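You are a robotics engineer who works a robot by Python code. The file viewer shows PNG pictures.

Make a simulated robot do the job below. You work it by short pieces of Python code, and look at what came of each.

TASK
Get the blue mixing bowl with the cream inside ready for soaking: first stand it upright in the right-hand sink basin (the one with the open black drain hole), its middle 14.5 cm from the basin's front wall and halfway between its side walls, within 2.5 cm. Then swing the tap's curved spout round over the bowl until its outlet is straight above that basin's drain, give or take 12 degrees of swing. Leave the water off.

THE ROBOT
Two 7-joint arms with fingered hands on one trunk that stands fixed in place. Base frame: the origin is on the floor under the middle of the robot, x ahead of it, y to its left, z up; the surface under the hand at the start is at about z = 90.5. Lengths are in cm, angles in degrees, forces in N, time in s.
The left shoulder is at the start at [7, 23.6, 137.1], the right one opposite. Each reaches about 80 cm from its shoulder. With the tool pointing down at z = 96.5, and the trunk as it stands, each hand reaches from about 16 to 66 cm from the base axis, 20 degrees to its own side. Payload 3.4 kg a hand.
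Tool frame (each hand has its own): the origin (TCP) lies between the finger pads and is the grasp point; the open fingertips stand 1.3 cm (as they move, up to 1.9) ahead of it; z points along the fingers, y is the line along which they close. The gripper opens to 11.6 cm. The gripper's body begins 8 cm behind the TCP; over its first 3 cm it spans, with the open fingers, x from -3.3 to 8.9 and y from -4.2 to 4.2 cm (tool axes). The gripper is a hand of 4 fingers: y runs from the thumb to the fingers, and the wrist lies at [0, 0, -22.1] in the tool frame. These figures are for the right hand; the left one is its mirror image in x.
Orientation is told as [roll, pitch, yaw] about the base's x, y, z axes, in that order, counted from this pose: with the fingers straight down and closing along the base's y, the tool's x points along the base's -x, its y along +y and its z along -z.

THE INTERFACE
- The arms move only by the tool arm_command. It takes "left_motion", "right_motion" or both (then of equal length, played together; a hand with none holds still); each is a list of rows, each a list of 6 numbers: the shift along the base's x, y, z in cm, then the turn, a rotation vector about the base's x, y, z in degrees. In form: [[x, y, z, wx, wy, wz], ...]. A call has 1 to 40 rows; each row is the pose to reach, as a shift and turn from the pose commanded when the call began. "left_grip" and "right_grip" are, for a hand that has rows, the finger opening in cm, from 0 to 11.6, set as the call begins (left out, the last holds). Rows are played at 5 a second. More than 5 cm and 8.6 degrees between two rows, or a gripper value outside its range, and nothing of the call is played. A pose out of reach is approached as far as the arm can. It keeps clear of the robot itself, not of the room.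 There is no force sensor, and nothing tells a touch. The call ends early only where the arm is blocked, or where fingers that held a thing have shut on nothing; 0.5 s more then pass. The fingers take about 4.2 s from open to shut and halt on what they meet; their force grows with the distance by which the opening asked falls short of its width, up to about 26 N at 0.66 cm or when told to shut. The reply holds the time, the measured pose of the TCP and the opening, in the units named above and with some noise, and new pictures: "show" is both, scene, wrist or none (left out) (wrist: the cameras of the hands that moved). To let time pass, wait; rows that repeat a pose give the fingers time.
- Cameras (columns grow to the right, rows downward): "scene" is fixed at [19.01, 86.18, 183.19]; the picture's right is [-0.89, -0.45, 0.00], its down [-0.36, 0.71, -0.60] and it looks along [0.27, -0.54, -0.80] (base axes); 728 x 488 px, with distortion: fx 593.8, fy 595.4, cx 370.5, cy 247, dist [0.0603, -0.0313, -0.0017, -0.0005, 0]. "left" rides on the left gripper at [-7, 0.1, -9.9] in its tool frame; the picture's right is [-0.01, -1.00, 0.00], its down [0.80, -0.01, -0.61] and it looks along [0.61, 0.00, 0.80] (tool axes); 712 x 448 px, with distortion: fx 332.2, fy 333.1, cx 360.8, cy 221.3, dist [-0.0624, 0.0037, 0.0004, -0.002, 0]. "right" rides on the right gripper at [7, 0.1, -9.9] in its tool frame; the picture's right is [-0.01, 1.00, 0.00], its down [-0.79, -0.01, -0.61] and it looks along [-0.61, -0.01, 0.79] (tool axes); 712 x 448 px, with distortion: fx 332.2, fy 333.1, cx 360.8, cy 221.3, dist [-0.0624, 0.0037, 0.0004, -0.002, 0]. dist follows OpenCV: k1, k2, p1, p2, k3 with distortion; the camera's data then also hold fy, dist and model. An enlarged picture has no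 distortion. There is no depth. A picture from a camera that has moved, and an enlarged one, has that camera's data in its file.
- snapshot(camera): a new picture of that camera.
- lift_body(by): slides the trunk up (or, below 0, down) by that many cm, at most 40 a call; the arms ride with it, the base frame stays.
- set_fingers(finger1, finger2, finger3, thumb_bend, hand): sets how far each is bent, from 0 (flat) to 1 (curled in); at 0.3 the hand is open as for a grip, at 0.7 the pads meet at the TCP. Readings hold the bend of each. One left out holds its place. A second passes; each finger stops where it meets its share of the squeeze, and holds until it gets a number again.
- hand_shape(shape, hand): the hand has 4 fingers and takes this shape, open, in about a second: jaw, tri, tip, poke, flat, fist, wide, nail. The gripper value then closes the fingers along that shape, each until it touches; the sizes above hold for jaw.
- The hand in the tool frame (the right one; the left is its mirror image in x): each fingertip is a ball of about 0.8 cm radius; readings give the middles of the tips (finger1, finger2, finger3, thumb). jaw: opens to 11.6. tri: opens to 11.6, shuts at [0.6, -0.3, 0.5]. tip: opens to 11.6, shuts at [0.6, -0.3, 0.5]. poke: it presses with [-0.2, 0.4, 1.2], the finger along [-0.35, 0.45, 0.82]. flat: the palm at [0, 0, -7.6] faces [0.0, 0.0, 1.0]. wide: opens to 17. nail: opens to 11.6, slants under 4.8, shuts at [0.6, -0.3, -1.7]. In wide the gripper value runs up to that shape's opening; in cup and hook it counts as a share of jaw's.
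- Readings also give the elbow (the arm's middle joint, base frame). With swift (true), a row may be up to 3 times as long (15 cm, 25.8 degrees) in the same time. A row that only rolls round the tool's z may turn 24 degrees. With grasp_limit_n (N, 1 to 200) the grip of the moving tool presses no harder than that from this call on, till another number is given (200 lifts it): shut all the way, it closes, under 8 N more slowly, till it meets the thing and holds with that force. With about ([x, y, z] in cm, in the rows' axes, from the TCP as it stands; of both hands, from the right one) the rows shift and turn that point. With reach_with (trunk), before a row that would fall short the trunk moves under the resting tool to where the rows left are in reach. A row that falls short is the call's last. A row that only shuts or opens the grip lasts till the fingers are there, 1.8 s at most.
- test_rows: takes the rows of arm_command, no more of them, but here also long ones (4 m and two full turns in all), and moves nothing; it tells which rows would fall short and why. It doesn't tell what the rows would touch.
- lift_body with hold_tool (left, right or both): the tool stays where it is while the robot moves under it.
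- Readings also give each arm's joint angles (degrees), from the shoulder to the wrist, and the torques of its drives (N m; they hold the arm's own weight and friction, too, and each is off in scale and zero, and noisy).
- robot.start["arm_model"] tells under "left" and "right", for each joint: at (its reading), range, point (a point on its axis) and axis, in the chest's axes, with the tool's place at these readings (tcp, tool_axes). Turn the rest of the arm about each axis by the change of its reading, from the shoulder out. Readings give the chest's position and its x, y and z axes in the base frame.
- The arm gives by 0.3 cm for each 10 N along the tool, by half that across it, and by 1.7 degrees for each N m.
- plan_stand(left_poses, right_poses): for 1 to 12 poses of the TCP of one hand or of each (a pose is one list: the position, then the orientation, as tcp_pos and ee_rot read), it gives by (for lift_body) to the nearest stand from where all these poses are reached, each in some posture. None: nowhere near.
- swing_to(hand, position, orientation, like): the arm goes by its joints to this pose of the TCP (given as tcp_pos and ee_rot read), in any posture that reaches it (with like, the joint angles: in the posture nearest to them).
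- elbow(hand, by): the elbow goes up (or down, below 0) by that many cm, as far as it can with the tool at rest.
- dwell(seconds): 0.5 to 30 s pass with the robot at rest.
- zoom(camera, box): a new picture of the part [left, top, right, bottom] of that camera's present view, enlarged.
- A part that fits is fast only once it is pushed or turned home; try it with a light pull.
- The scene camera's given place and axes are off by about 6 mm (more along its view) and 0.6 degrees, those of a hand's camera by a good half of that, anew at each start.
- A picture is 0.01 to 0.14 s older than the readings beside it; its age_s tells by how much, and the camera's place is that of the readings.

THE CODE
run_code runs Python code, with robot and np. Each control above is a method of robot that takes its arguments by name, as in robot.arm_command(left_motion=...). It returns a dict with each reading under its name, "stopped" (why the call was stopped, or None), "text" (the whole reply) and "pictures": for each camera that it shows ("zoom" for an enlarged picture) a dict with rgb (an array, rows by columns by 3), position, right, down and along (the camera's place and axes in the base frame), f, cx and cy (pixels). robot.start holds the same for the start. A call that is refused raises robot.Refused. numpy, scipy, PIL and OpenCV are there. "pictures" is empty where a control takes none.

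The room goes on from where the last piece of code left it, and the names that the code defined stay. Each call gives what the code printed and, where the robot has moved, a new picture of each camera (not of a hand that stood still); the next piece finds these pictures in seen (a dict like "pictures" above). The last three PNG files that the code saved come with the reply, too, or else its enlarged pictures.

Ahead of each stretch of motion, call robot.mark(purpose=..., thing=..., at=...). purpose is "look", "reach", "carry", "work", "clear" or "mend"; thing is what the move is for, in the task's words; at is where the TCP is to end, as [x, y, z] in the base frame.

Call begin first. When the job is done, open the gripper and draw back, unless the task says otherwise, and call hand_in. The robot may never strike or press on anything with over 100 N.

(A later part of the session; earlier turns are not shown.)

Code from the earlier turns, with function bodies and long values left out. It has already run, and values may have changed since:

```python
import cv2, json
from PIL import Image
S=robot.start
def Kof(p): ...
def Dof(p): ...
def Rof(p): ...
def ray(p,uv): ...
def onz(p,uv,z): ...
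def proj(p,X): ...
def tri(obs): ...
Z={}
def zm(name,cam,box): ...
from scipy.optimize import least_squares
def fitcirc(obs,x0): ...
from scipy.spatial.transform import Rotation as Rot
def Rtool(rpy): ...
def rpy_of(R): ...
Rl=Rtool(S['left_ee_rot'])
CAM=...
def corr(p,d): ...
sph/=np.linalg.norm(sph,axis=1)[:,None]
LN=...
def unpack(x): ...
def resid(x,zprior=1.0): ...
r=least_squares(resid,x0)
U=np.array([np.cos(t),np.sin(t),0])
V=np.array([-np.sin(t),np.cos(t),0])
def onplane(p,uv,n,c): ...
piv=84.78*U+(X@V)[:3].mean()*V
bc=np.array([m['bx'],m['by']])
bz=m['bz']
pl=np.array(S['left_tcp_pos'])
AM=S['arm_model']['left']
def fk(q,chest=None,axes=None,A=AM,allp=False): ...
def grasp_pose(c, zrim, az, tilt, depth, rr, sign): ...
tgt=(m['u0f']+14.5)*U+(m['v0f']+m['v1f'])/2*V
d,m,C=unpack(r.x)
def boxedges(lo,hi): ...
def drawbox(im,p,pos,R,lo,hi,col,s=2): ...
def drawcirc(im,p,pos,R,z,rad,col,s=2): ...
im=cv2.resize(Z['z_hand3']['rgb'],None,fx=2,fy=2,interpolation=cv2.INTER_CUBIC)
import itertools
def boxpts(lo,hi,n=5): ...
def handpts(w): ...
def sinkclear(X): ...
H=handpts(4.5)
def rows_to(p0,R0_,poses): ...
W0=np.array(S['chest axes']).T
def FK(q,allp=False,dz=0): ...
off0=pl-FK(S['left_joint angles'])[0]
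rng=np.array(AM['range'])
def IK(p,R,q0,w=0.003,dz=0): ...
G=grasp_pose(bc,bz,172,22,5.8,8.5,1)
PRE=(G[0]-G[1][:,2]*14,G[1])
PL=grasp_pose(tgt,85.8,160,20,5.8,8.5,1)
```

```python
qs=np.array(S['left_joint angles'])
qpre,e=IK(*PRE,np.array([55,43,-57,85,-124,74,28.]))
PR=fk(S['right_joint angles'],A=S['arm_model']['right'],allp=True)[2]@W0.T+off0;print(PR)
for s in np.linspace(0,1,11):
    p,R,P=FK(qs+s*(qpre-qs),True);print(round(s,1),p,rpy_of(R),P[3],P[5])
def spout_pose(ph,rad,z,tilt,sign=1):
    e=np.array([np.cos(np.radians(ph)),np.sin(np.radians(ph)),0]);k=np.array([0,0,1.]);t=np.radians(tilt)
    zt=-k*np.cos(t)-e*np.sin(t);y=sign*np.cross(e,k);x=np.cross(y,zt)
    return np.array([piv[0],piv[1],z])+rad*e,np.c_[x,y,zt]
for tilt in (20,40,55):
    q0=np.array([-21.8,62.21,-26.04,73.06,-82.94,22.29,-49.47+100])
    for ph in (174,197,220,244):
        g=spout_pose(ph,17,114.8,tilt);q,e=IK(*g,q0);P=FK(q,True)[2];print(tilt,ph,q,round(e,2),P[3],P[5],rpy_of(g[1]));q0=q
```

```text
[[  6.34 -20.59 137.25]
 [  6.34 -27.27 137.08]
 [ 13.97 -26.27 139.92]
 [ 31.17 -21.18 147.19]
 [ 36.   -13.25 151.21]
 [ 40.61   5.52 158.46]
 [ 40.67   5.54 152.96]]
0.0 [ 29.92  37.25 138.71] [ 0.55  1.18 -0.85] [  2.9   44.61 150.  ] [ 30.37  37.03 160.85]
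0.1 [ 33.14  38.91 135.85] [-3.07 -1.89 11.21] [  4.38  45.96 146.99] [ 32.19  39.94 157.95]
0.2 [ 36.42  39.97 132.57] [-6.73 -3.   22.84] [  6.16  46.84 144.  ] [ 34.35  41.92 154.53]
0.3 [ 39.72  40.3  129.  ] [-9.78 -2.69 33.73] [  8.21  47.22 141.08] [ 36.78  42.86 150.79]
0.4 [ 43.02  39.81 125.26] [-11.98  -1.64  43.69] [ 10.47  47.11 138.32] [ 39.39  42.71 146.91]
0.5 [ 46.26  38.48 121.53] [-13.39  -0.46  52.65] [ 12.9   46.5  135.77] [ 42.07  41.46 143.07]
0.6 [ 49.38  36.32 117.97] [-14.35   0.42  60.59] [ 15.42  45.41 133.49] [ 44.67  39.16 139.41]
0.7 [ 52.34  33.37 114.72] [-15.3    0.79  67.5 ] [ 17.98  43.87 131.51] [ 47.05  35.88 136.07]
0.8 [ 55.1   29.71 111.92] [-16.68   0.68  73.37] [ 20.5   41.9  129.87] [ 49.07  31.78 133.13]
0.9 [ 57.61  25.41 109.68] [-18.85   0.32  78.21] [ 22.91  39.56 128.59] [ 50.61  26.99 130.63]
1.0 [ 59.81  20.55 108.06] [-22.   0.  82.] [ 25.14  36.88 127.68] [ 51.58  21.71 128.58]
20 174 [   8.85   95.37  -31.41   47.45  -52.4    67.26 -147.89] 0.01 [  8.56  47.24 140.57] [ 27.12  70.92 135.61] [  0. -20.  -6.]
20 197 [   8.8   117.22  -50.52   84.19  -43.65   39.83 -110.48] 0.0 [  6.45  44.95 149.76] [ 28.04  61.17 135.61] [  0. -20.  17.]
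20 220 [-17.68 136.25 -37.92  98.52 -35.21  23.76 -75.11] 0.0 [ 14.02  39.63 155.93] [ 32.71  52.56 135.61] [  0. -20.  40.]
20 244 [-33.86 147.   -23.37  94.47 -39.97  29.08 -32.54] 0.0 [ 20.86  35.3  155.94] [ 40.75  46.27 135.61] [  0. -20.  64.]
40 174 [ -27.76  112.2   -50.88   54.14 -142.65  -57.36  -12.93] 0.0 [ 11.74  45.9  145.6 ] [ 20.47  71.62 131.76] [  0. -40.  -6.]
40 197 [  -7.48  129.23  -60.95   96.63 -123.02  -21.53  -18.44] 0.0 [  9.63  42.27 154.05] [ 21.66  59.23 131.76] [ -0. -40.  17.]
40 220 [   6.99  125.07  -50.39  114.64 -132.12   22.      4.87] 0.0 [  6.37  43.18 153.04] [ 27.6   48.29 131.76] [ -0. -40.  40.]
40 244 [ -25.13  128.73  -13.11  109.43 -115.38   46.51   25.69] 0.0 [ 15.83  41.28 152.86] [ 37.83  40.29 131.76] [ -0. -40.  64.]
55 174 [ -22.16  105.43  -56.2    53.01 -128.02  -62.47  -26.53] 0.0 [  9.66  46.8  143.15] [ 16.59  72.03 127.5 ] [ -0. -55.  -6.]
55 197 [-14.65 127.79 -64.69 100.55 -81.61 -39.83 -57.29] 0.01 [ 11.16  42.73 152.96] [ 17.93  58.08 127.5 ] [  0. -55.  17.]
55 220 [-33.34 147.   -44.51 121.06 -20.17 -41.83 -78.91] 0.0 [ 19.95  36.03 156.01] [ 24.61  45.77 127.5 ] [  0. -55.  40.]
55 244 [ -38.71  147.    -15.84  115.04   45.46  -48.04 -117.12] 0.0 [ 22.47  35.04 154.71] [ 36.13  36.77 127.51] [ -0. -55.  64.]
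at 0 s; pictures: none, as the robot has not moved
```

```python
fl=lambda a:[float(x) for x in a]
robot.mark(purpose='reach',thing='blue mixing bowl',at=fl(G[0]))
r1=robot.swing_to(hand='left',position=fl(PRE[0]),orientation=fl(rpy_of(PRE[1])),like=fl(qpre))
print(r1['text'])
```

```text
clock: 3.3
left_tcp_pos: [59.78, 20.46, 108.04]
left_ee_rot: [-22.3, -0.1, 82.1]
left_width: 11.6
left_shape: jaw
left_bend: [0.3, 0.3, 0.3, 0.3]
left_fingertips: [[-1.91, 6.63, 0.38], [1.95, 6.56, 0.51], [1.83, -6.65, 0.56], [-1.95, -6.57, 0.49]]
left_joint angles: [54.5, 43.2, -57.5, 86.8, -124.6, 74.0, 28.5]
left_joint torques: [8.12, 2.06, 5.38, 2.43, -0.23, -0.34, 0.03]
left_elbow: [25.73, 40.54, 125.89]
right_tcp_pos: [40.81, 5.37, 136.23]
right_ee_rot: [0.2, -0.5, -2.0]
right_width: 11.58
right_shape: jaw
right_bend: [0.3, 0.3, 0.3, 0.3]
right_fingertips: [[1.9, 6.54, 0.52], [-1.91, 6.65, 0.52], [-1.93, -6.6, 0.51], [1.97, -6.58, 0.44]]
right_joint angles: [110.0, -7.6, -75.2, 64.3, 102.9, -110.2, -11.5]
right_joint torques: [12.29, 2.04, 4.73, -1.63, 0.02, -0.04, -0.08]
right_elbow: [31.93, -17.57, 146.91]
trunk travel left (down, up): [-87.8, 6.2]
chest position: [-0.42, -3.97, 137.78]
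chest axes: [[1.0, 0.0, 0.0031], [-0.0001, 0.9996, 0.028], [-0.0031, -0.028, 0.9996]]
at 3 s; pictures: scene, left
```

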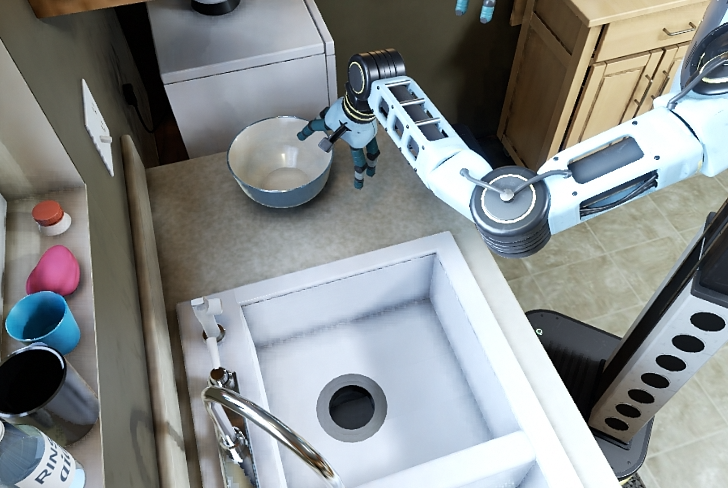

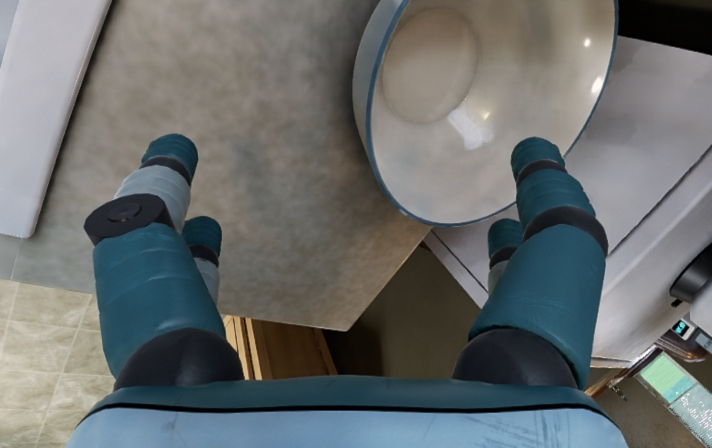

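```python
Z['l1']=seen['left'];CAM['l1']=2;Z['s1']=seen['scene'];CAM['s1']=0
d,m,C=unpack(r.x)
def up(p,s=2): return cv2.resize(p['rgb'],None,fx=s,fy=s,interpolation=cv2.INTER_CUBIC)
def dots(im,p,X,col,s=2,rad=1):
    X=np.array(X).reshape(-1,3);c=(X-p['position'])@Rof(p).T
    ok=(c[:,2]>0)&(np.hypot(c[:,0],c[:,1])<1.8*c[:,2])
    if ok.any():
        for uv in proj(p,X[ok])*s+(s-1)/2: cv2.circle(im,(int(round(uv[0])),int(round(uv[1]))),rad,col,-1)
def circ(c,rad,n=120,R=np.eye(3)):
    a=np.linspace(0,2*np.pi,n,endpoint=False);return np.array(c)+np.c_[rad*np.cos(a),rad*np.sin(a),0*a]@R.T
def uvz(u,v,z): return u*U+v*V+np.array([0,0,z])
def seg(a,b,n=50): return np.linspace(a,b,n)
def sinklines():
    L=[seg(uvz(m['uc'],m['vc'],m['zc']),uvz(m['uc'],40,m['zc']),90),seg(uvz(m['uc'],m['vc'],m['zc']),uvz(90,m['vc'],m['zc'])),seg(uvz(m['us'],m['vs'],m['zs']),uvz(88,m['vs'],m['zs'])),seg(uvz(m['us'],m['vs'],m['zs']),uvz(m['us'],40,m['zs']))]
    for z in (m['zm'],m['zf']):
        c=[uvz(m['u0f'],m['v0f'],z),uvz(m['u1f'],m['v0f'],z),uvz(m['u1f'],m['v1f'],z),uvz(m['u0f'],m['v1f'],z)]
        L+=[seg(c[i],c[(i+1)%4],36) for i in range(4)]
    return np.vstack(L)
im=up(Z['l1']);dots(im,C['l1'],circ([*bc,bz],m['br']),(255,0,0));dots(im,C['l1'],circ([*bc,91.7],4.93),(255,0,0));dots(im,C['l1'],sinklines(),(0,255,0))
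Image.fromarray(im).save('a.png')
```

```text
at 3 s; pictures: a.png
```

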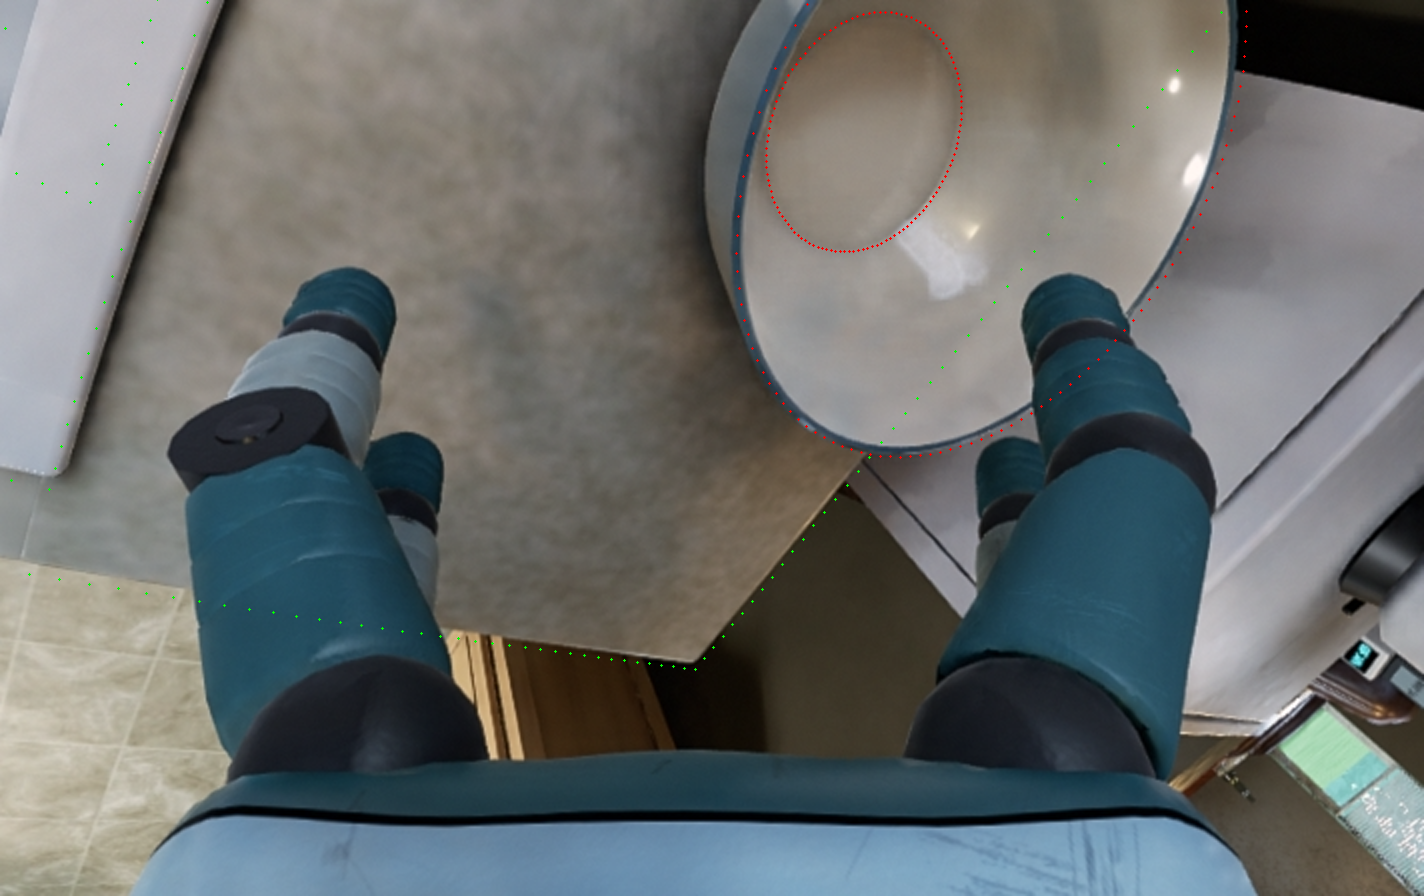

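```python
h=lambda a:(np.array(a,float)-.5)/2
rim_l=h([[814,1],[779,65],[753,135],[738,210],[737,270],[751,345],[785,403],[840,440],[905,451],[970,440],[1030,410],[1135,303],[1180,237],[1215,155],[1230,80],[1233,10]])
LN[0][3].append(('l1',h([[0,557],[180,589],[450,629],[690,662]])))
LN[1][3].append(('l1',h([[699,659],[862,458]])))
LN[2][3].append(('l1',h([[224,0],[70,460]])))
LN[3][3].append(('l1',h([[0,467],[52,475]])))
resid0=resid
def resid2(x):
    d,m,C=unpack(x);X=onz(C['l1'],rim_l,m['bz'])
    return np.r_[resid0(x,0.5),(np.hypot(X[:,0]-m['bx'],X[:,1]-m['by'])-m['br'])/0.12]
r=least_squares(resid2,r.x);d,m,C=unpack(r.x)
print(d);sd=np.sqrt(np.diag(np.linalg.inv(r.jac.T@r.jac)))
print({k:(round(float(v),2),round(float(s),2)) for (k,v),s in zip(m.items(),sd[18:])});print(np.abs(r.fun).max(),r.fun[-16:])
t=np.radians(m['th']);U=np.array([np.cos(t),np.sin(t),0]);V=np.array([-np.sin(t),np.cos(t),0])
bc=np.array([m['bx'],m['by']]);bz=m['bz']
G=grasp_pose(bc,bz,172,22,5.8,8.5,1);print(G[0])
from scipy.spatial.transform import Slerp
def interp(a,b,ss):
    sl=Slerp([0,1],Rot.from_matrix([a[1],b[1]]));return [(a[0]+s*(b[0]-a[0]),sl(s).as_matrix()) for s in ss]
def ease(n): 
    s=np.arange(1,n+1)/n;return np.clip(s*s*(3-2*s),0,1)
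cmd=PRE
path=interp(PRE,G,ease(10))
print(robot.test_rows(left_motion=rows_to(*cmd,path))['text'])
```

```text
[[-0.26 -0.36  0.22  0.54  0.32  0.15]
 [-0.08 -0.12 -0.09 -0.28 -0.03  0.21]
 [ 0.16  0.17 -0.54 -0.04 -0.05 -0.01]]
{'th': (45.1, 0.16), 'zc': (90.03, 0.28), 'uc': (31.5, 0.15), 'vc': (-54.07, 0.35), 'zs': (91.35, 0.25), 'us': (37.39, 0.12), 'vs': (-17.14, 0.24), 'zm': (90.53, 0.41), 'u0': (41.75, 0.18), 'u1': (79.99, 0.33), 'v0': (-13.41, 0.35), 'zf': (74.66, 0.53), 'u0f': (41.87, 0.18), 'u1f': (79.71, 0.28), 'v0f': (-13.16, 0.38), 'v1f': (23.16, 0.36), 'bx': (73.61, 0.21), 'by': (18.54, 0.15), 'bz': (100.64, 0.22), 'br': (10.27, 0.05)}
1.7743139683052789 [-0.31 -0.1   0.07  0.21  0.09  0.27  0.02 -0.72 -0.56  1.    1.61 -1.52
  0.32  0.55 -0.44 -0.23]
[65.19 19.72 94.84]
every row is in reach
left fingertips at the last pose, as now bent (base frame): [[59.6, 22.4, 91.9], [59.1, 18.7, 91.9], [71.2, 17.0, 96.8], [71.7, 20.7, 96.8]]
at 3 s; pictures: scene
```

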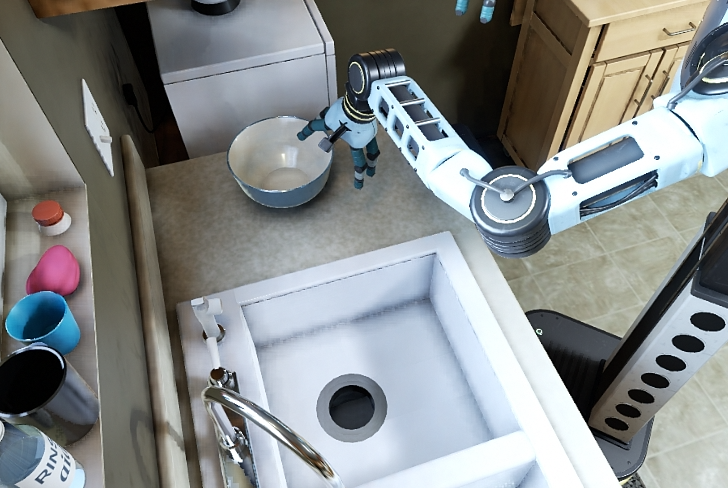

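```python
def go(path,grip=None,**kw):
    global cmd,last
    a=dict(left_motion=rows_to(*cmd,path),**kw)
    if grip is not None:a['left_grip']=grip
    last=robot.arm_command(**a)
    if last['stopped'] is None: cmd=path[-1]
    print('stopped',last['stopped'],{k:last[k] for k in ['clock','left_tcp_pos','left_ee_rot','left_width','left_bend','left_fingertips','left_joint angles','left_joint torques','left_elbow']})
    print('aim',path[-1][0],rpy_of(path[-1][1]))
    return last
robot.mark(purpose='reach',thing='blue mixing bowl',at=fl(G[0]))
go(path,4.5)
```

```text
stopped None {'clock': 5.7, 'left_tcp_pos': [65.16, 19.54, 94.77], 'left_ee_rot': [-22.3, -0.1, 82.0], 'left_width': 4.47, 'left_bend': [0.55, 0.55, 0.55, 0.55], 'left_fingertips': [[-1.94, 2.92, 0.38], [1.82, 2.96, 0.38], [1.96, -3.04, 0.51], [-1.9, -2.99, 0.47]], 'left_joint angles': [53.7, 22.4, -61.7, 46.6, -126.5, 53.8, 13.9], 'left_joint torques': [9.31, 1.18, 3.35, 2.58, -0.17, -0.42, 0.02], 'left_elbow': [29.17, 31.79, 122.82]}
aim [65.19 19.72 94.84] [-22.   0.  82.]
at 6 s; pictures: scene, left
```

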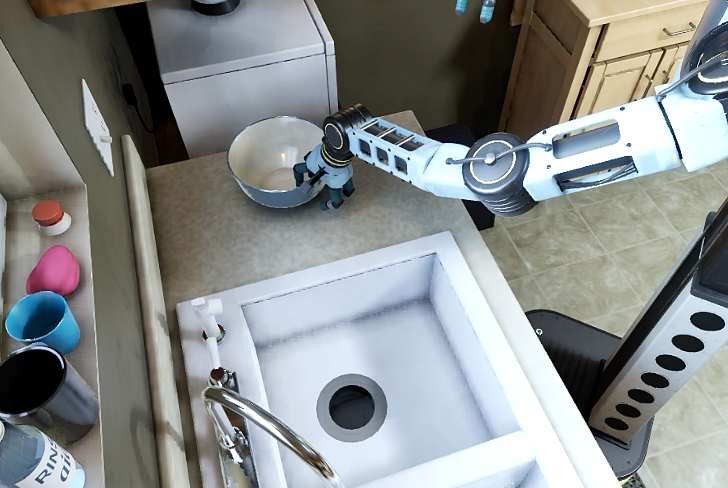

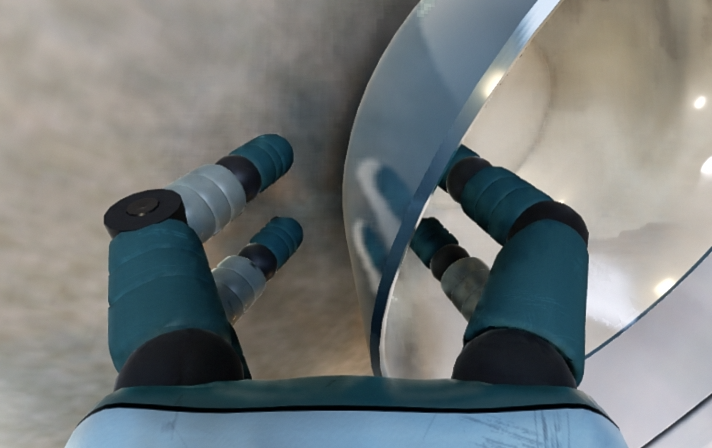

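```python
Z['l2']=seen['left'];CAM['l2']=2;tq0=np.array(last['left_joint torques'])
go([cmd],0.0)
```

```text
stopped None {'clock': 8.3, 'left_tcp_pos': [65.24, 19.66, 94.71], 'left_ee_rot': [-22.3, -0.1, 82.1], 'left_width': 0.3, 'left_bend': [0.71, 0.72, 0.69, 0.69], 'left_fingertips': [[-1.83, 0.62, 0.38], [1.9, 0.42, 0.33], [1.87, -0.89, 0.38], [-1.76, -0.79, 0.38]], 'left_joint angles': [53.6, 22.4, -61.7, 46.7, -126.7, 53.8, 14.1], 'left_joint torques': [9.91, 2.02, 3.93, 3.28, -0.14, -0.38, -0.01], 'left_elbow': [29.17, 31.79, 122.82]}
aim [65.19 19.72 94.84] [-22.   0.  82.]
at 8 s; pictures: scene, left
```

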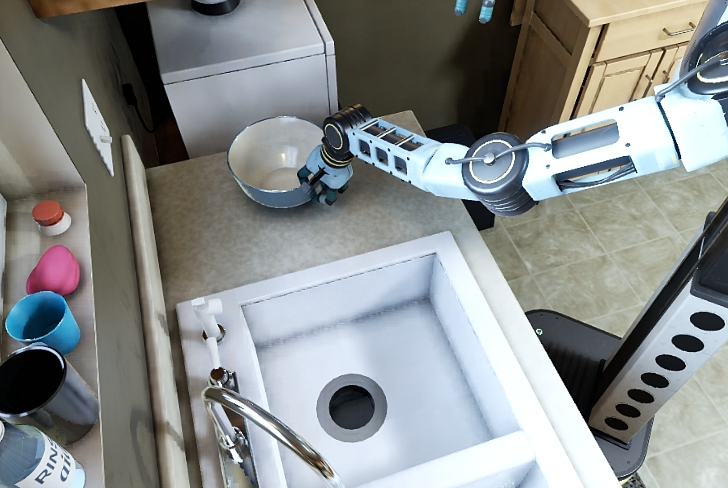

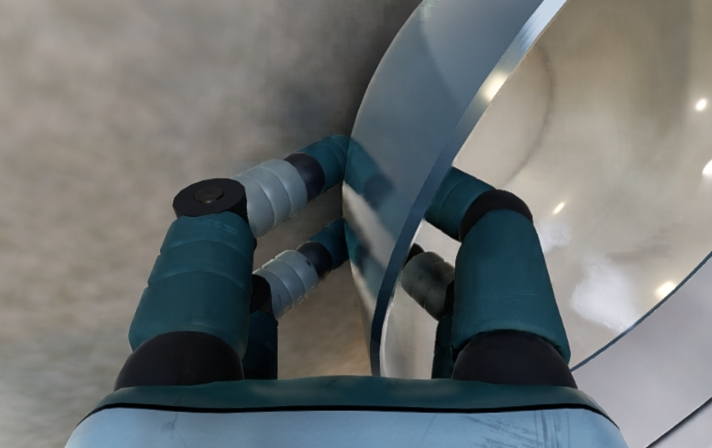

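```python
Z['l3']=seen['left'];CAM['l3']=2;gr=last
tgt=(m['u0f']+14.5)*U+(m['v0f']+m['v1f'])/2*V;print(tgt)
PL=grasp_pose(tgt,m['zf']+10.6,160,20,5.8,8.5,1)
robot.mark(purpose='carry',thing='blue mixing bowl',at=fl(PL[0]))
LF=grasp_pose(bc+np.array([-2.0,0.8]),bz+8.5,172,27,5.8,8.5,1)
path=[]
for s in ease(10):
    p,R=interp(G,LF,[s])[0];p[:2]=G[0][:2]+(LF[0]-G[0])[:2]*s**2.5;path.append((p,R))
go(path)
```

```text
[36.25 43.46  0.  ]
stopped None {'clock': 11.7, 'left_tcp_pos': [63.18, 20.49, 103.39], 'left_ee_rot': [-26.8, -0.1, 82.2], 'left_width': 0.35, 'left_bend': [0.71, 0.72, 0.69, 0.69], 'left_fingertips': [[-1.88, 0.6, 0.26], [1.9, 0.42, 0.33], [1.98, -0.97, 0.4], [-1.76, -0.79, 0.38]], 'left_joint angles': [52.7, 38.4, -60.0, 76.4, -128.8, 62.4, 26.2], 'left_joint torques': [11.75, 2.02, 7.65, 3.83, -0.54, -1.4, -0.03], 'left_elbow': [26.37, 38.79, 124.65]}
aim [ 63.19  20.52 103.34] [-27.   0.  82.]
at 12 s; pictures: scene, left
```

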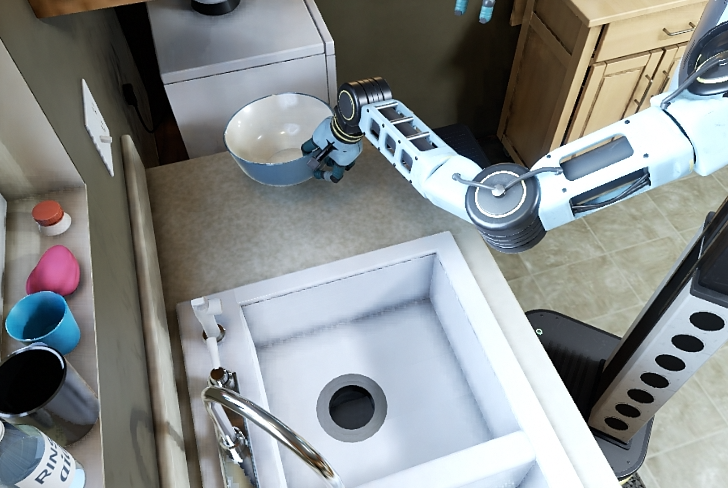

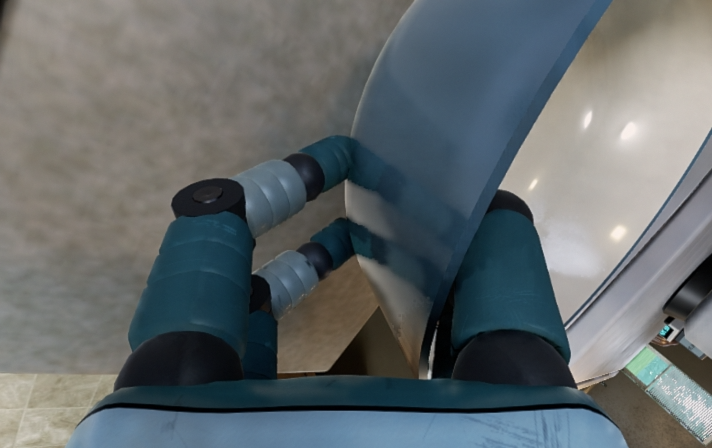

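```python
Z['l4']=seen['left'];CAM['l4']=2;lf=last
zm('z_b4','scene',[215,80,370,195]);CAM['z_b4']=0
Image.fromarray(up(Z['l4'])).save('a.png')
```

```text
z_b4 (485, 728, 3) 2525.9 694.0 704.4 [ 0.27 -0.54 -0.8 ]
at 12 s; pictures: z_b4.png, a.png
```

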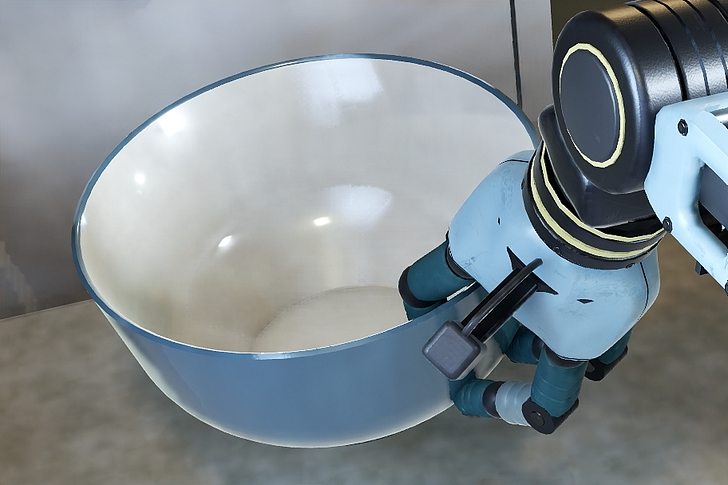

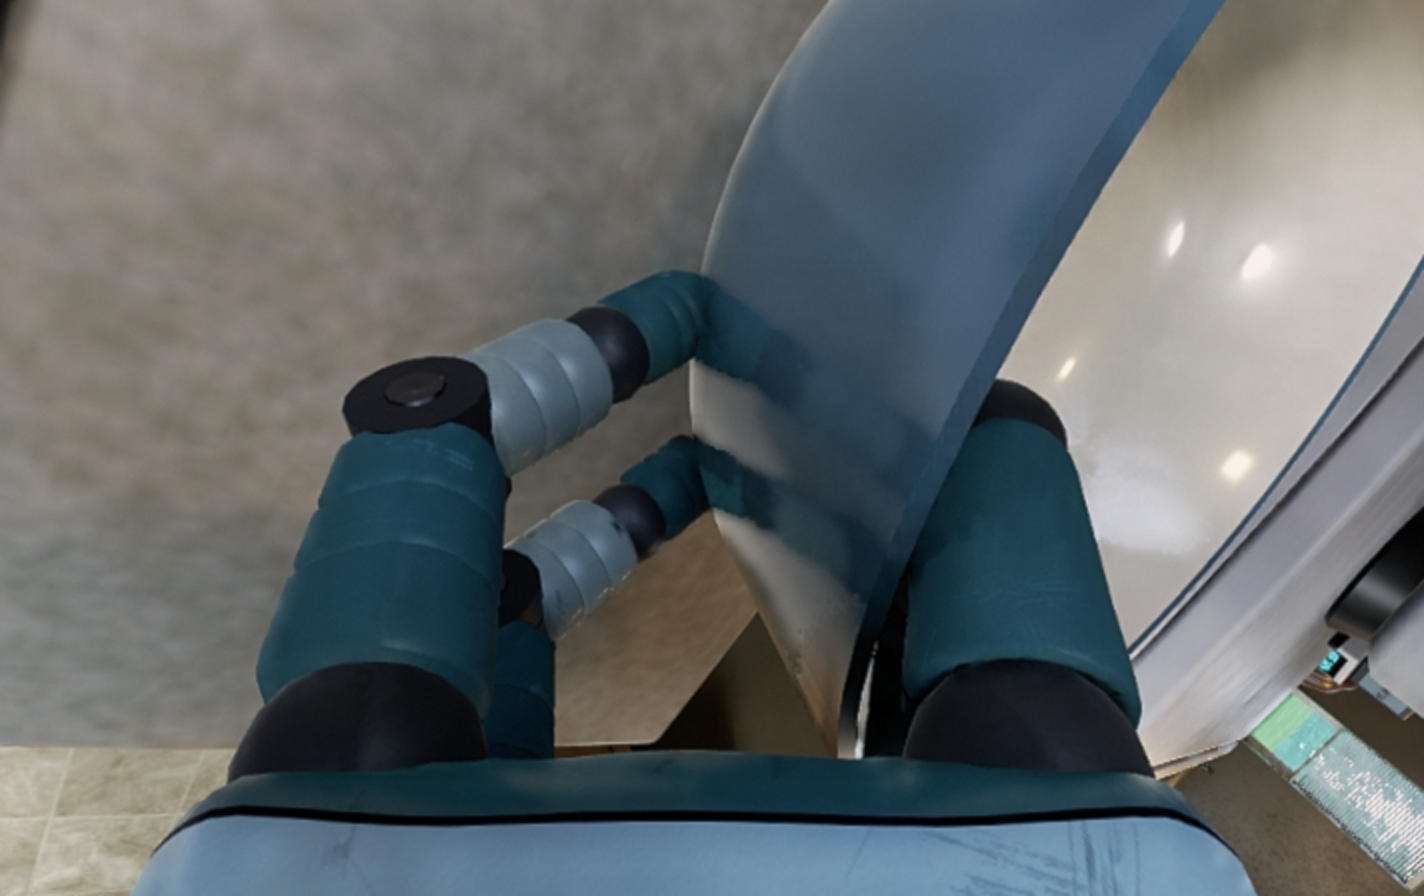

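```python
d,m,C=unpack(r.x)
def fitrim(obs,c0,n0=(0,0),rad=None):
    rad=rad or m['br']
    def res(x):
        Rb=Rot.from_rotvec([x[3],x[4],0],degrees=True).as_matrix();X=circ(x[:3],rad,1440,Rb);out=[]
        for p,uv in obs:
            dd=ray(p,uv);Y=X-p['position']
            for q in dd:
                E=Y-np.outer(Y@q,q);i=np.argmin(np.linalg.norm(E,axis=1)+100*(Y@q<0))
                tg=X[(i+1)%len(X)]-X[i-1];nn=np.cross(tg,q);nn/=np.linalg.norm(nn);out.append(E[i]@nn)
        return out
    s=least_squares(res,np.r_[c0,n0],diff_step=1e-4)
    return s.x[:3],Rot.from_rotvec([s.x[3],s.x[4],0],degrees=True).as_matrix(),s.fun
o1=[[75,240],[85,195],[120,145],[180,101],[250,71],[330,56],[380,56],[440,66],[490,89],[525,121],[440,309],[380,335],[320,351],[255,356],[190,349],[130,326],[90,290]]
o2=h([[1208,0],[1115,140],[1030,280],[960,420],[905,535],[870,620],[850,700],[1423,262],[1340,395],[1240,530],[1135,647]])
cb,Rb,f=fitrim([(C['z_b4'],o1),(C['l4'],o2)],[72.5,19.2,107.5],(1.5,11))
print(cb,Rb[:,2],np.degrees(np.arccos(Rb[2,2])),f)
pt=np.array(lf['left_tcp_pos']);Rt=Rtool(lf['left_ee_rot'])
cb_t=Rt.T@(cb-pt);nb_t=Rt.T@Rb[:,2];print('in tool',cb_t,nb_t,np.degrees(np.arctan2(-nb_t[1],-nb_t[2])))
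print('tcp in bowl frame',Rb.T@(pt-cb))
```

```text
[ 72.14  19.44 108.44] [ 0.11 -0.02  0.99] 6.541927387757681 [-0.05 -0.05 -0.01 -0.01  0.03  0.03 -0.   -0.01 -0.06 -0.05  0.   -0.02
  0.01 -0.01 -0.   -0.    0.   -0.01  0.    0.02 -0.02 -0.01  0.01 -0.02
 -0.    0.01  0.02 -0.  ]
in tool [ -0.18 -10.33  -0.44] [ 0.   -0.55 -0.84] 33.337914218597305
tcp in bowl frame [-8.34  0.94 -6.04]
at 12 s; pictures: none, as the robot has not moved
```

```python
def handpts2(w): return np.vstack([handpts(w),boxpts([-3.3,-4.2,-12.3],[3.3,4.2,-7.6])])
H=handpts2(3.5)
for az in (135,145,150,155,160,165,170,175):
    e=np.array([np.cos(np.radians(az)),np.sin(np.radians(az)),0])
    print(az,[round(float(sinkclear(p+H@R.T).min()),2) for tl in (18,20,22) for p,R in [grasp_pose(tgt-0.4*e,85.5,az,tl,5.85,8.45,1)]])
AZ=165;eA=np.array([np.cos(np.radians(AZ)),np.sin(np.radians(AZ)),0])
T2=tgt-0.4*eA
PL=grasp_pose(T2,85.5,AZ,20,5.85,8.45,1)
HOV=(PL[0]+np.array([0,0,7.0])-1.2*eA,grasp_pose(T2,85.5,AZ,27,5.85,8.45,1)[1])
prof=[(10.4,0),(9.25,-4.8),(8.9,-5.8),(8.3,-6.8),(7.2,-8.5),(5.3,-10.6)]
Rbt=Rt.T@Rb
BP=np.vstack([circ([0,0,z],rr,48) for rr,z in prof])@Rbt.T+cb_t
def bez(P,s):
    P=np.array(P,float)
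    while len(P)>1:P=P[:-1]*(1-s)+P[1:]*s
    return P[0]
a=cmd[0];b=HOV[0]
ctrl=[a,a+(b-a)*[.45,.45,0]+[0,0,2],[b[0],b[1],107],[b[0],b[1],101],b]
ss=np.linspace(0,1,400);XX=np.array([bez(ctrl,s) for s in ss]);L=np.r_[0,np.cumsum(np.linalg.norm(np.diff(XX,axis=0),axis=1))];print(L[-1])
path=[]
for s in ease(30):
    p=np.array([np.interp(s*L[-1],L,XX[:,i]) for i in range(3)])
    tl=27+4*np.sin(np.pi*s);az=172+(AZ-172)*s
    path.append((p,grasp_pose(T2,0,az,tl,0,0,1)[1]))
for p,R in path[::2]+path[-1:]: print(p,round(sinkclear(p+BP@R.T).min(),1),round(sinkclear(p+H@R.T).min(),1))
print(robot.test_rows(left_motion=rows_to(*cmd,path))['text'])
print(robot.test_rows(left_motion=rows_to(*cmd,path+[PL]))['text'])
```

```text
135 [1.92, 1.84, 1.52]
145 [1.92, 1.63, 1.28]
150 [1.92, 1.65, 1.31]
155 [1.92, 1.8, 1.47]
160 [1.92, 1.84, 1.67]
165 [1.92, 1.84, 1.54]
170 [1.92, 1.84, 1.54]
175 [1.8, 1.57, 1.35]
54.33464747565659
[ 63.05  20.63 103.35] 5.5 8.9
[ 61.97  21.42 103.49] 5.7 9.0
[ 59.97  22.9  103.75] 6.1 9.2
[ 57.19  24.95 104.07] 6.6 9.5
[ 53.78  27.45 104.41] 7.1 9.9
[ 49.91  30.31 104.69] 7.6 10.1
[ 45.71  33.39 104.82] 7.9 11.2
[ 41.37  36.59 104.62] 7.7 14.1
[ 37.07  39.76 103.82] 7.5 13.3
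[ 33.21  42.59 101.84] 8.8 11.4
[30.73 44.42 98.22] 8.8 8.8
[29.86 45.06 94.13] 7.1 6.4
[29.66 45.21 90.67] 6.3 5.4
[29.64 45.23 88.17] 5.7 4.4
[29.63 45.23 86.83] 5.4 3.9
[29.63 45.23 86.65] 5.2 3.8
every row is in reach
left fingertips at the last pose, as now bent (base frame): [[29.7, 47.2, 86.1], [28.9, 43.5, 86.2], [30.2, 43.1, 86.7], [31.0, 46.7, 86.7]]
every row is in reach
left fingertips at the last pose, as now bent (base frame): [[28.5, 47.5, 79.2], [27.7, 43.8, 79.2], [29.0, 43.4, 79.6], [29.8, 47.1, 79.5]]
at 12 s; pictures: scene
```

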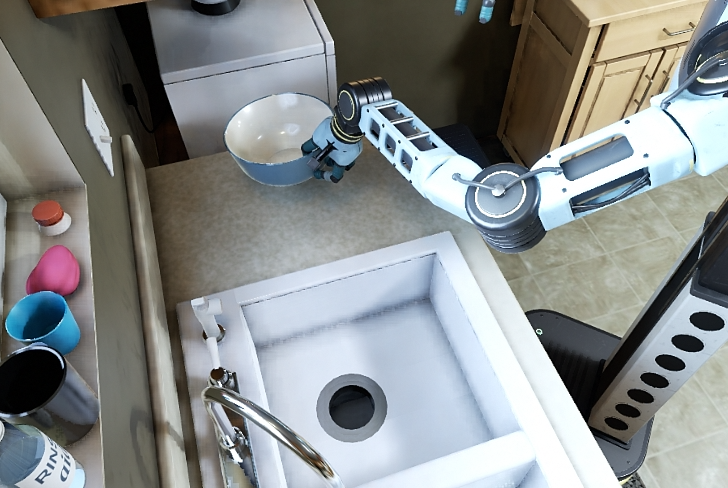

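```python
robot.mark(purpose='carry',thing='blue mixing bowl',at=fl(PL[0]))
go(path)
```

```text
stopped None {'clock': 18.8, 'left_tcp_pos': [29.64, 45.32, 86.53], 'left_ee_rot': [-26.6, -0.5, 75.1], 'left_width': 0.31, 'left_bend': [0.71, 0.72, 0.69, 0.69], 'left_fingertips': [[-1.88, 0.6, 0.26], [1.93, 0.51, 0.32], [1.94, -0.94, 0.38], [-1.88, -0.79, 0.48]], 'left_joint angles': [-37.1, 32.7, 22.9, 91.0, -115.4, 48.2, -46.6], 'left_joint torques': [1.15, 6.96, 5.64, 6.27, 0.53, -1.13, 0.01], 'left_elbow': [-4.32, 39.26, 117.2]}
aim [29.63 45.23 86.65] [-27.   0.  75.]
at 19 s; pictures: scene, left
```

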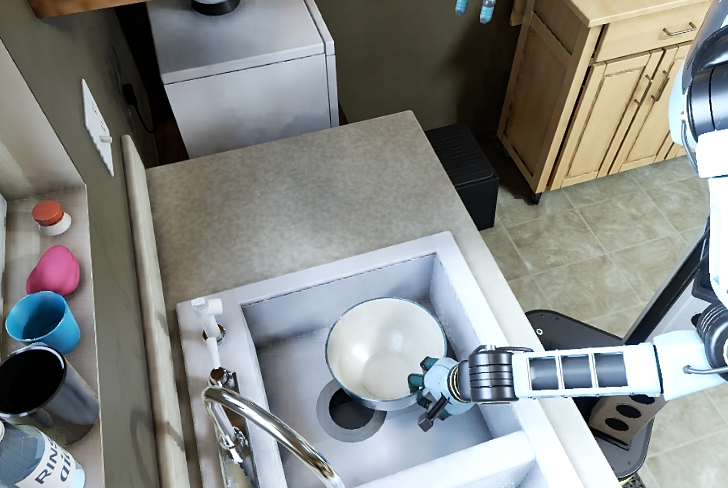

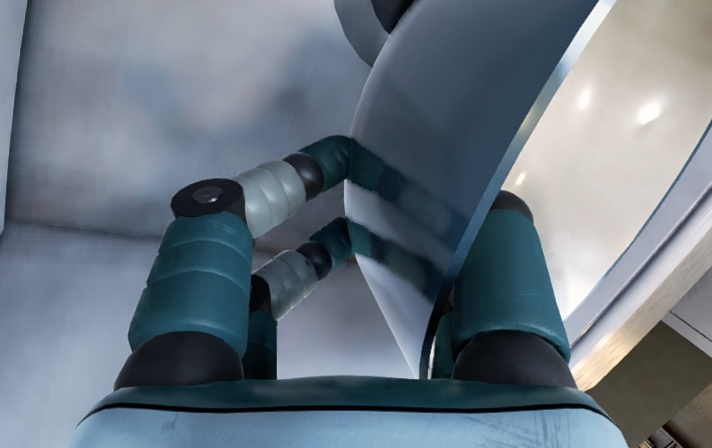

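```python
Z['l5']=seen['left'];CAM['l5']=2;hv=last
zm('z_b5','scene',[300,280,520,450]);CAM['z_b5']=0
d,m,C=unpack(r.x)
fl_s=[[461,298],[470,262],[500,232],[545,219],[590,232],[618,262],[627,296],[617,337],[586,368],[545,380],[502,370],[470,338]]
for z in (74.7,75.3):
    X=onz(C['z_tap'],fl_s,z);s=least_squares(lambda x:np.linalg.norm(X[:,:2]-x[:2],axis=1)-x[2],[42,49,6]);print(s.x)
X=onz(C['z_tap'],fl_s,m['zf']);s=least_squares(lambda x:np.linalg.norm(X[:,:2]-x[:2],axis=1)-x[2],[42,49,6])
im=up(Z['l5']);Image.fromarray(im).save('b.png');dots(im,C['l5'],sinklines(),(0,255,0),rad=2);dots(im,C['l5'],circ([*s.x[:2],m['zf']],s.x[2]),(255,0,0))
pt=np.array(hv['left_tcp_pos']);Rt=Rtool(hv['left_ee_rot'])
dots(im,C['l5'],circ(pt+Rt@cb_t,m['br'],200,Rt@Rbt),(255,0,0))
Image.fromarray(im).save('a.png')
im=up(Z['z_b5']);dots(im,C['z_b5'],circ(pt+Rt@cb_t,m['br'],200,Rt@Rbt),(255,0,0));dots(im,C['z_b5'],sinklines(),(0,255,0),rad=2);Image.fromarray(im).save('c.png')
```

```text
z_b5 (485, 728, 3) 1709.4 250.8 -94.7 [ 0.27 -0.54 -0.8 ]
[42.35 49.16  6.72]
[42.22 49.36  6.69]
at 19 s; pictures: b.png, a.png, c.png
```

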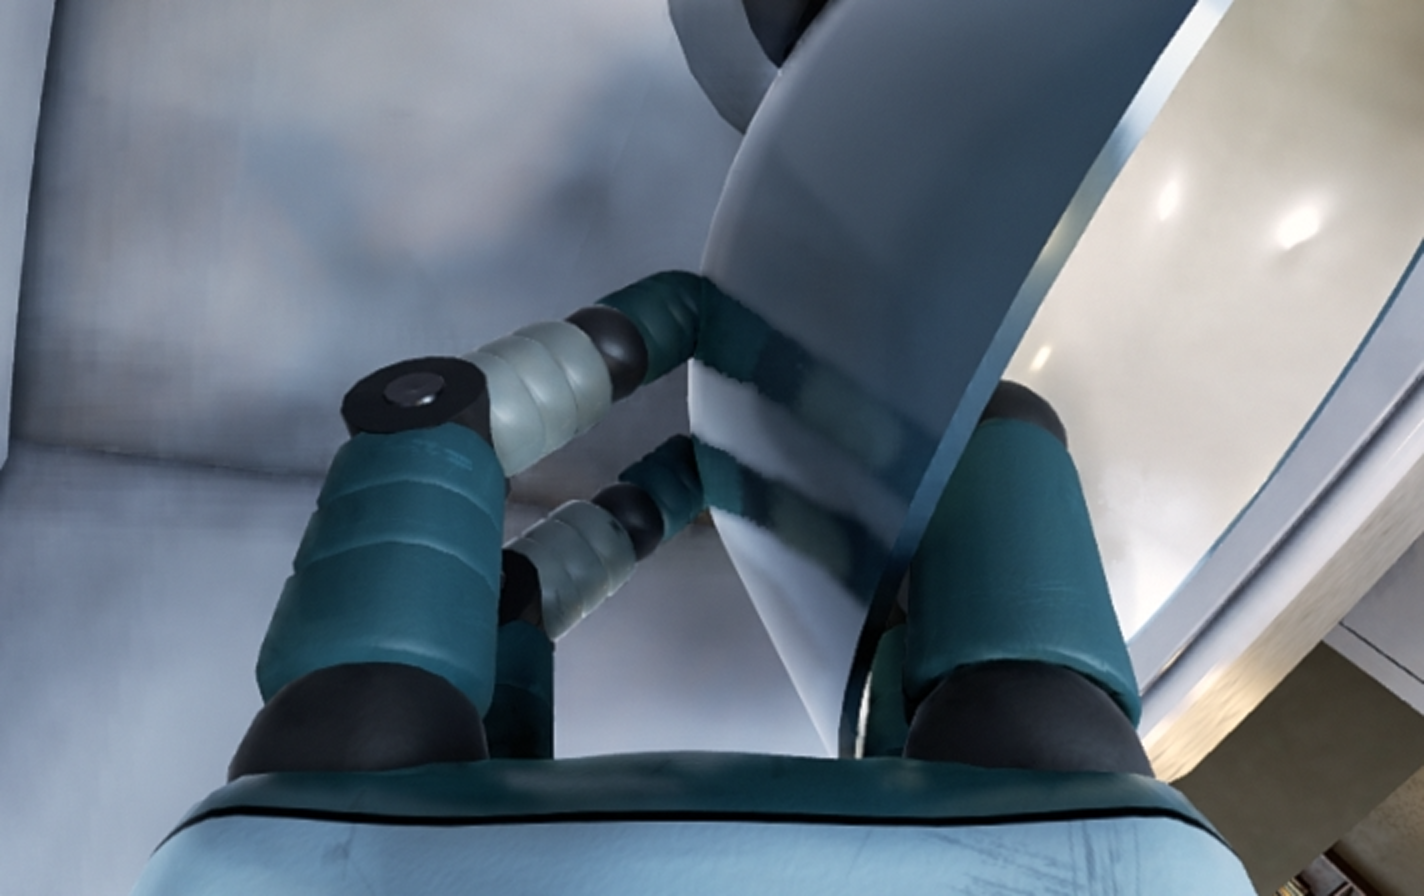

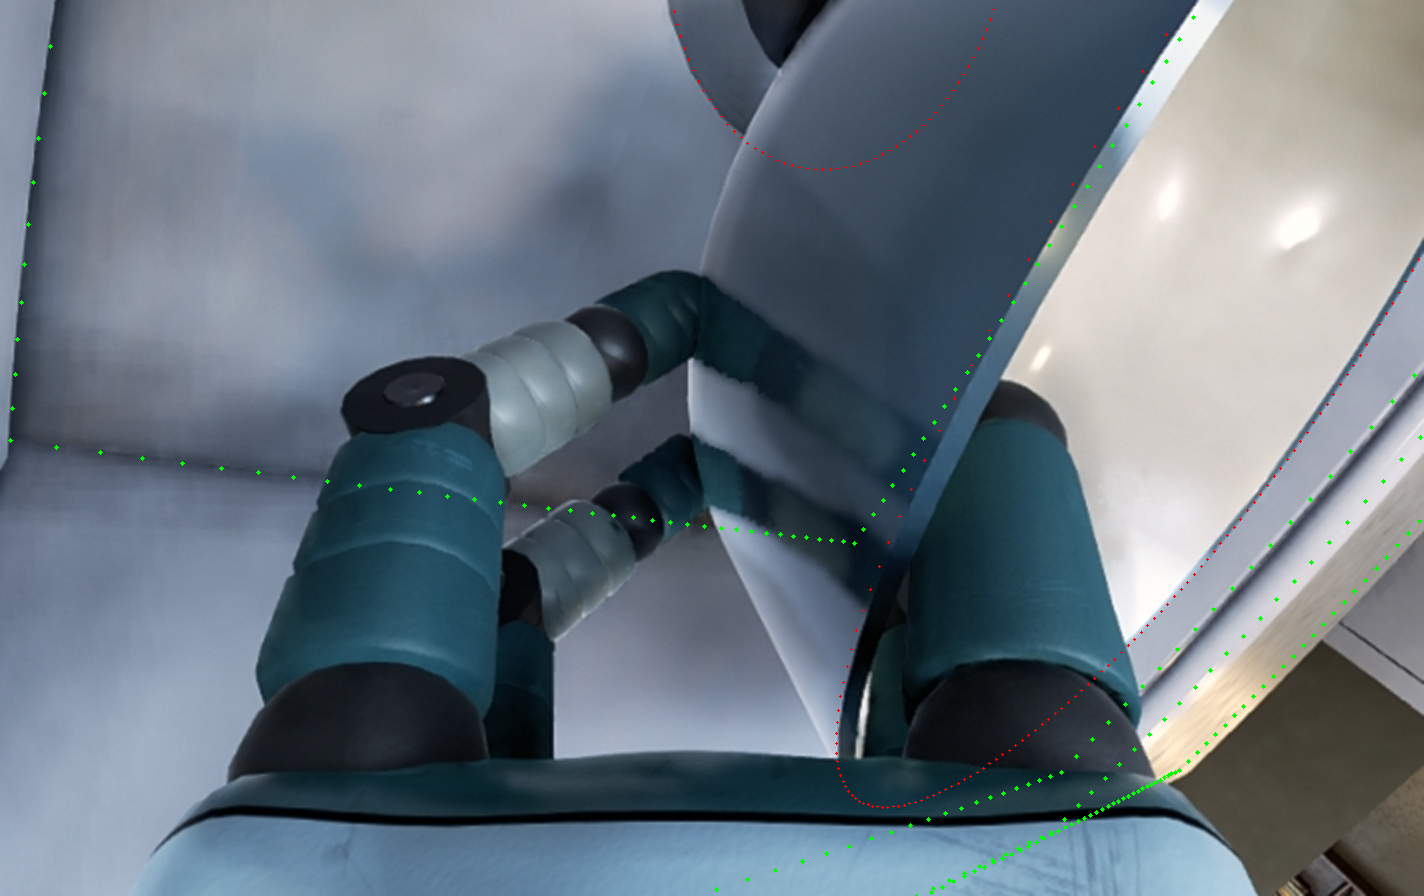

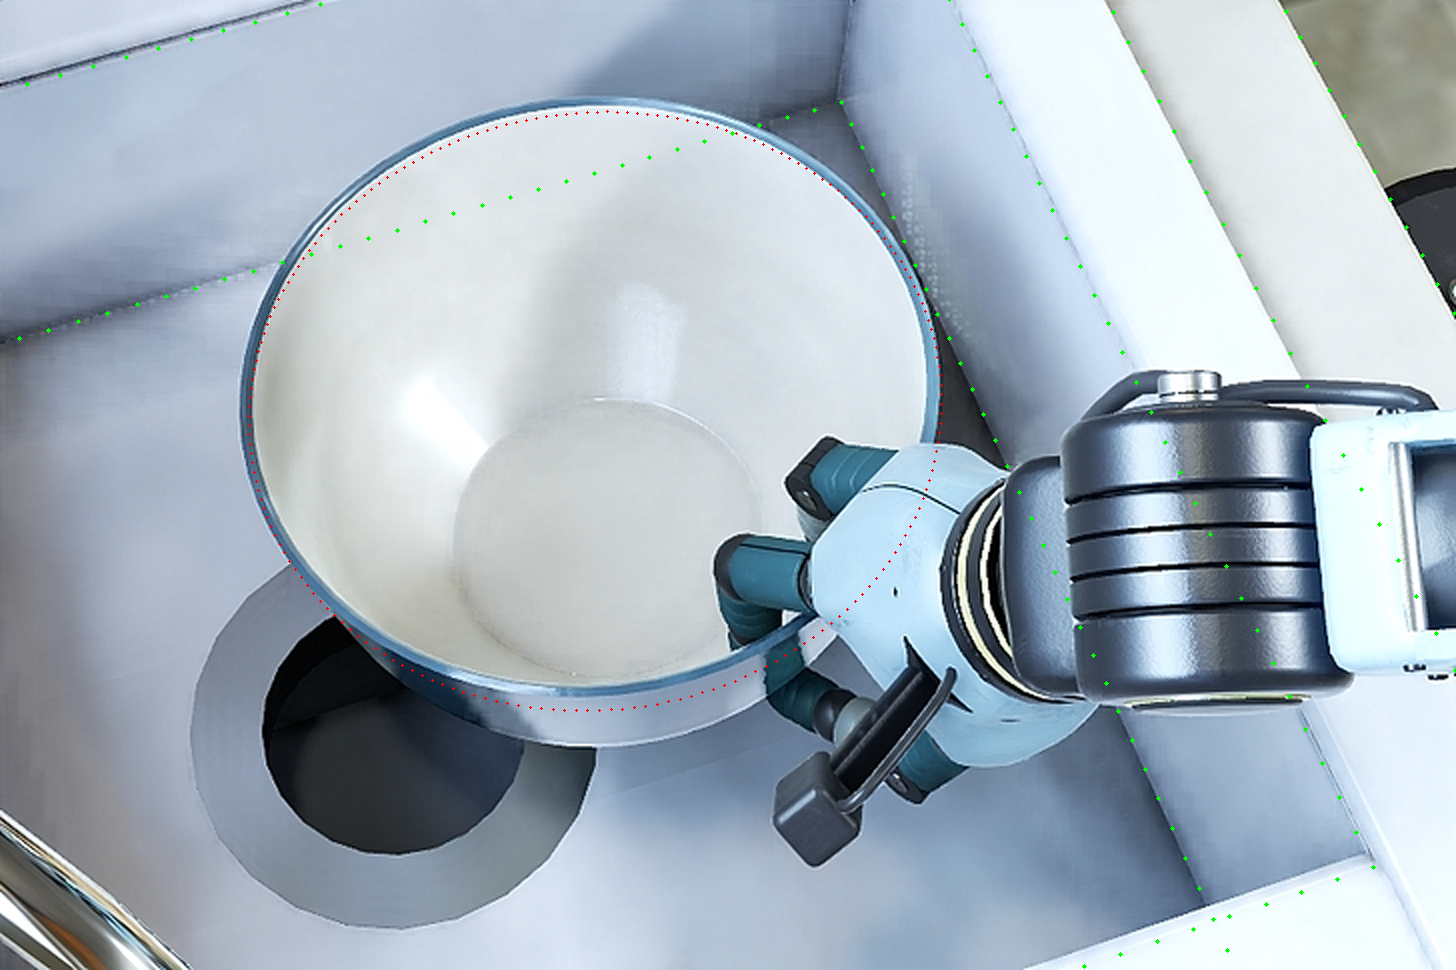

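```python
LN[9][3].append(('l5',h([[12,440],[160,461],[320,481],[540,507]])))
LN[10][3].append(('l5',h([[56,0],[33,180],[10,440]])))
LN[4][3].append(('l5',h([[1423,368],[1300,521],[1142,693]])))
fl_l=h([[668,5],[691,70],[718,110],[743,134]])
def resid3(x):
    d,m,C=unpack(x)
    X=onz(C['z_tap'],fl_s,m['zf']+.1)[:,:2];A=np.c_[2*X,np.ones(len(X))];s=np.linalg.lstsq(A,(X**2).sum(1),rcond=None)[0];rad=np.sqrt(s[2]+s[0]**2+s[1]**2)
    Y=onz(C['l5'],fl_l,m['zf']+.1)[:,:2]
    return np.r_[resid2(x),(np.linalg.norm(Y-s[:2],axis=1)-rad)/.15]
r=least_squares(resid3,r.x);d,m,C=unpack(r.x)
print(d);sd=np.sqrt(np.diag(np.linalg.inv(r.jac.T@r.jac)))
print({k:(round(float(v),2),round(float(s),2)) for (k,v),s in zip(m.items(),sd[18:])});print(np.abs(r.fun).max())
t=np.radians(m['th']);U=np.array([np.cos(t),np.sin(t),0]);V=np.array([-np.sin(t),np.cos(t),0])
tgt=(m['u0f']+14.5)*U+(m['v0f']+m['v1f'])/2*V;print(tgt)
o1=h([[245,410],[262,315],[320,220],[400,155],[500,113],[610,101],[720,117],[810,160],[880,225],[922,305],[934,390],[800,626],[710,671],[590,692],[480,681],[380,640],[300,570],[258,490]])
o2=h([[1215,0],[1120,140],[1035,285],[965,420],[910,535],[875,620],[852,700],[1423,243],[1340,384],[1240,520],[1135,638]])
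cb,Rb,f=fitrim([(C['z_b5'],o1),(C['l5'],o2)],pt+Rt@cb_t,(1.5,6))
print(cb,Rb[:,2],np.degrees(np.arccos(Rb[2,2])),f)
print('in tool',Rt.T@(cb-pt),Rt.T@Rb[:,2],'tcp in bowl frame',Rb.T@(pt-cb))
```

```text
[[-0.29 -0.35  0.01  0.56  0.32  0.14]
 [-0.13 -0.12 -0.11 -0.27  0.04  0.21]
 [ 0.19  0.2  -0.39 -0.17 -0.06 -0.09]]
{'th': (45.09, 0.11), 'zc': (89.78, 0.22), 'uc': (31.42, 0.13), 'vc': (-54.32, 0.25), 'zs': (91.16, 0.2), 'us': (37.35, 0.1), 'vs': (-17.22, 0.18), 'zm': (90.59, 0.14), 'u0': (41.82, 0.1), 'u1': (79.86, 0.14), 'v0': (-13.31, 0.21), 'zf': (74.58, 0.21), 'u0f': (41.88, 0.13), 'u1f': (79.68, 0.16), 'v0f': (-13.12, 0.25), 'v1f': (23.05, 0.19), 'bx': (73.75, 0.15), 'by': (18.46, 0.11), 'bz': (100.5, 0.17), 'br': (10.31, 0.04)}
2.6762647143885587
[36.29 43.43  0.  ]
[38.77 42.8  91.38] [ 0.11 -0.04  0.99] 6.998934679809269 [-0.01 -0.01  0.   -0.01 -0.01 -0.05  0.01  0.02  0.02 -0.   -0.04  0.
 -0.01 -0.05 -0.02  0.02  0.05  0.01 -0.03 -0.   -0.   -0.01  0.    0.03
  0.06 -0.04  0.04  0.03  0.  ]
in tool [  0.05 -10.64  -0.1 ] [ 0.   -0.55 -0.83] tcp in bowl frame [-8.51  2.29 -5.97]
at 19 s; pictures: none, as the robot has not moved
```

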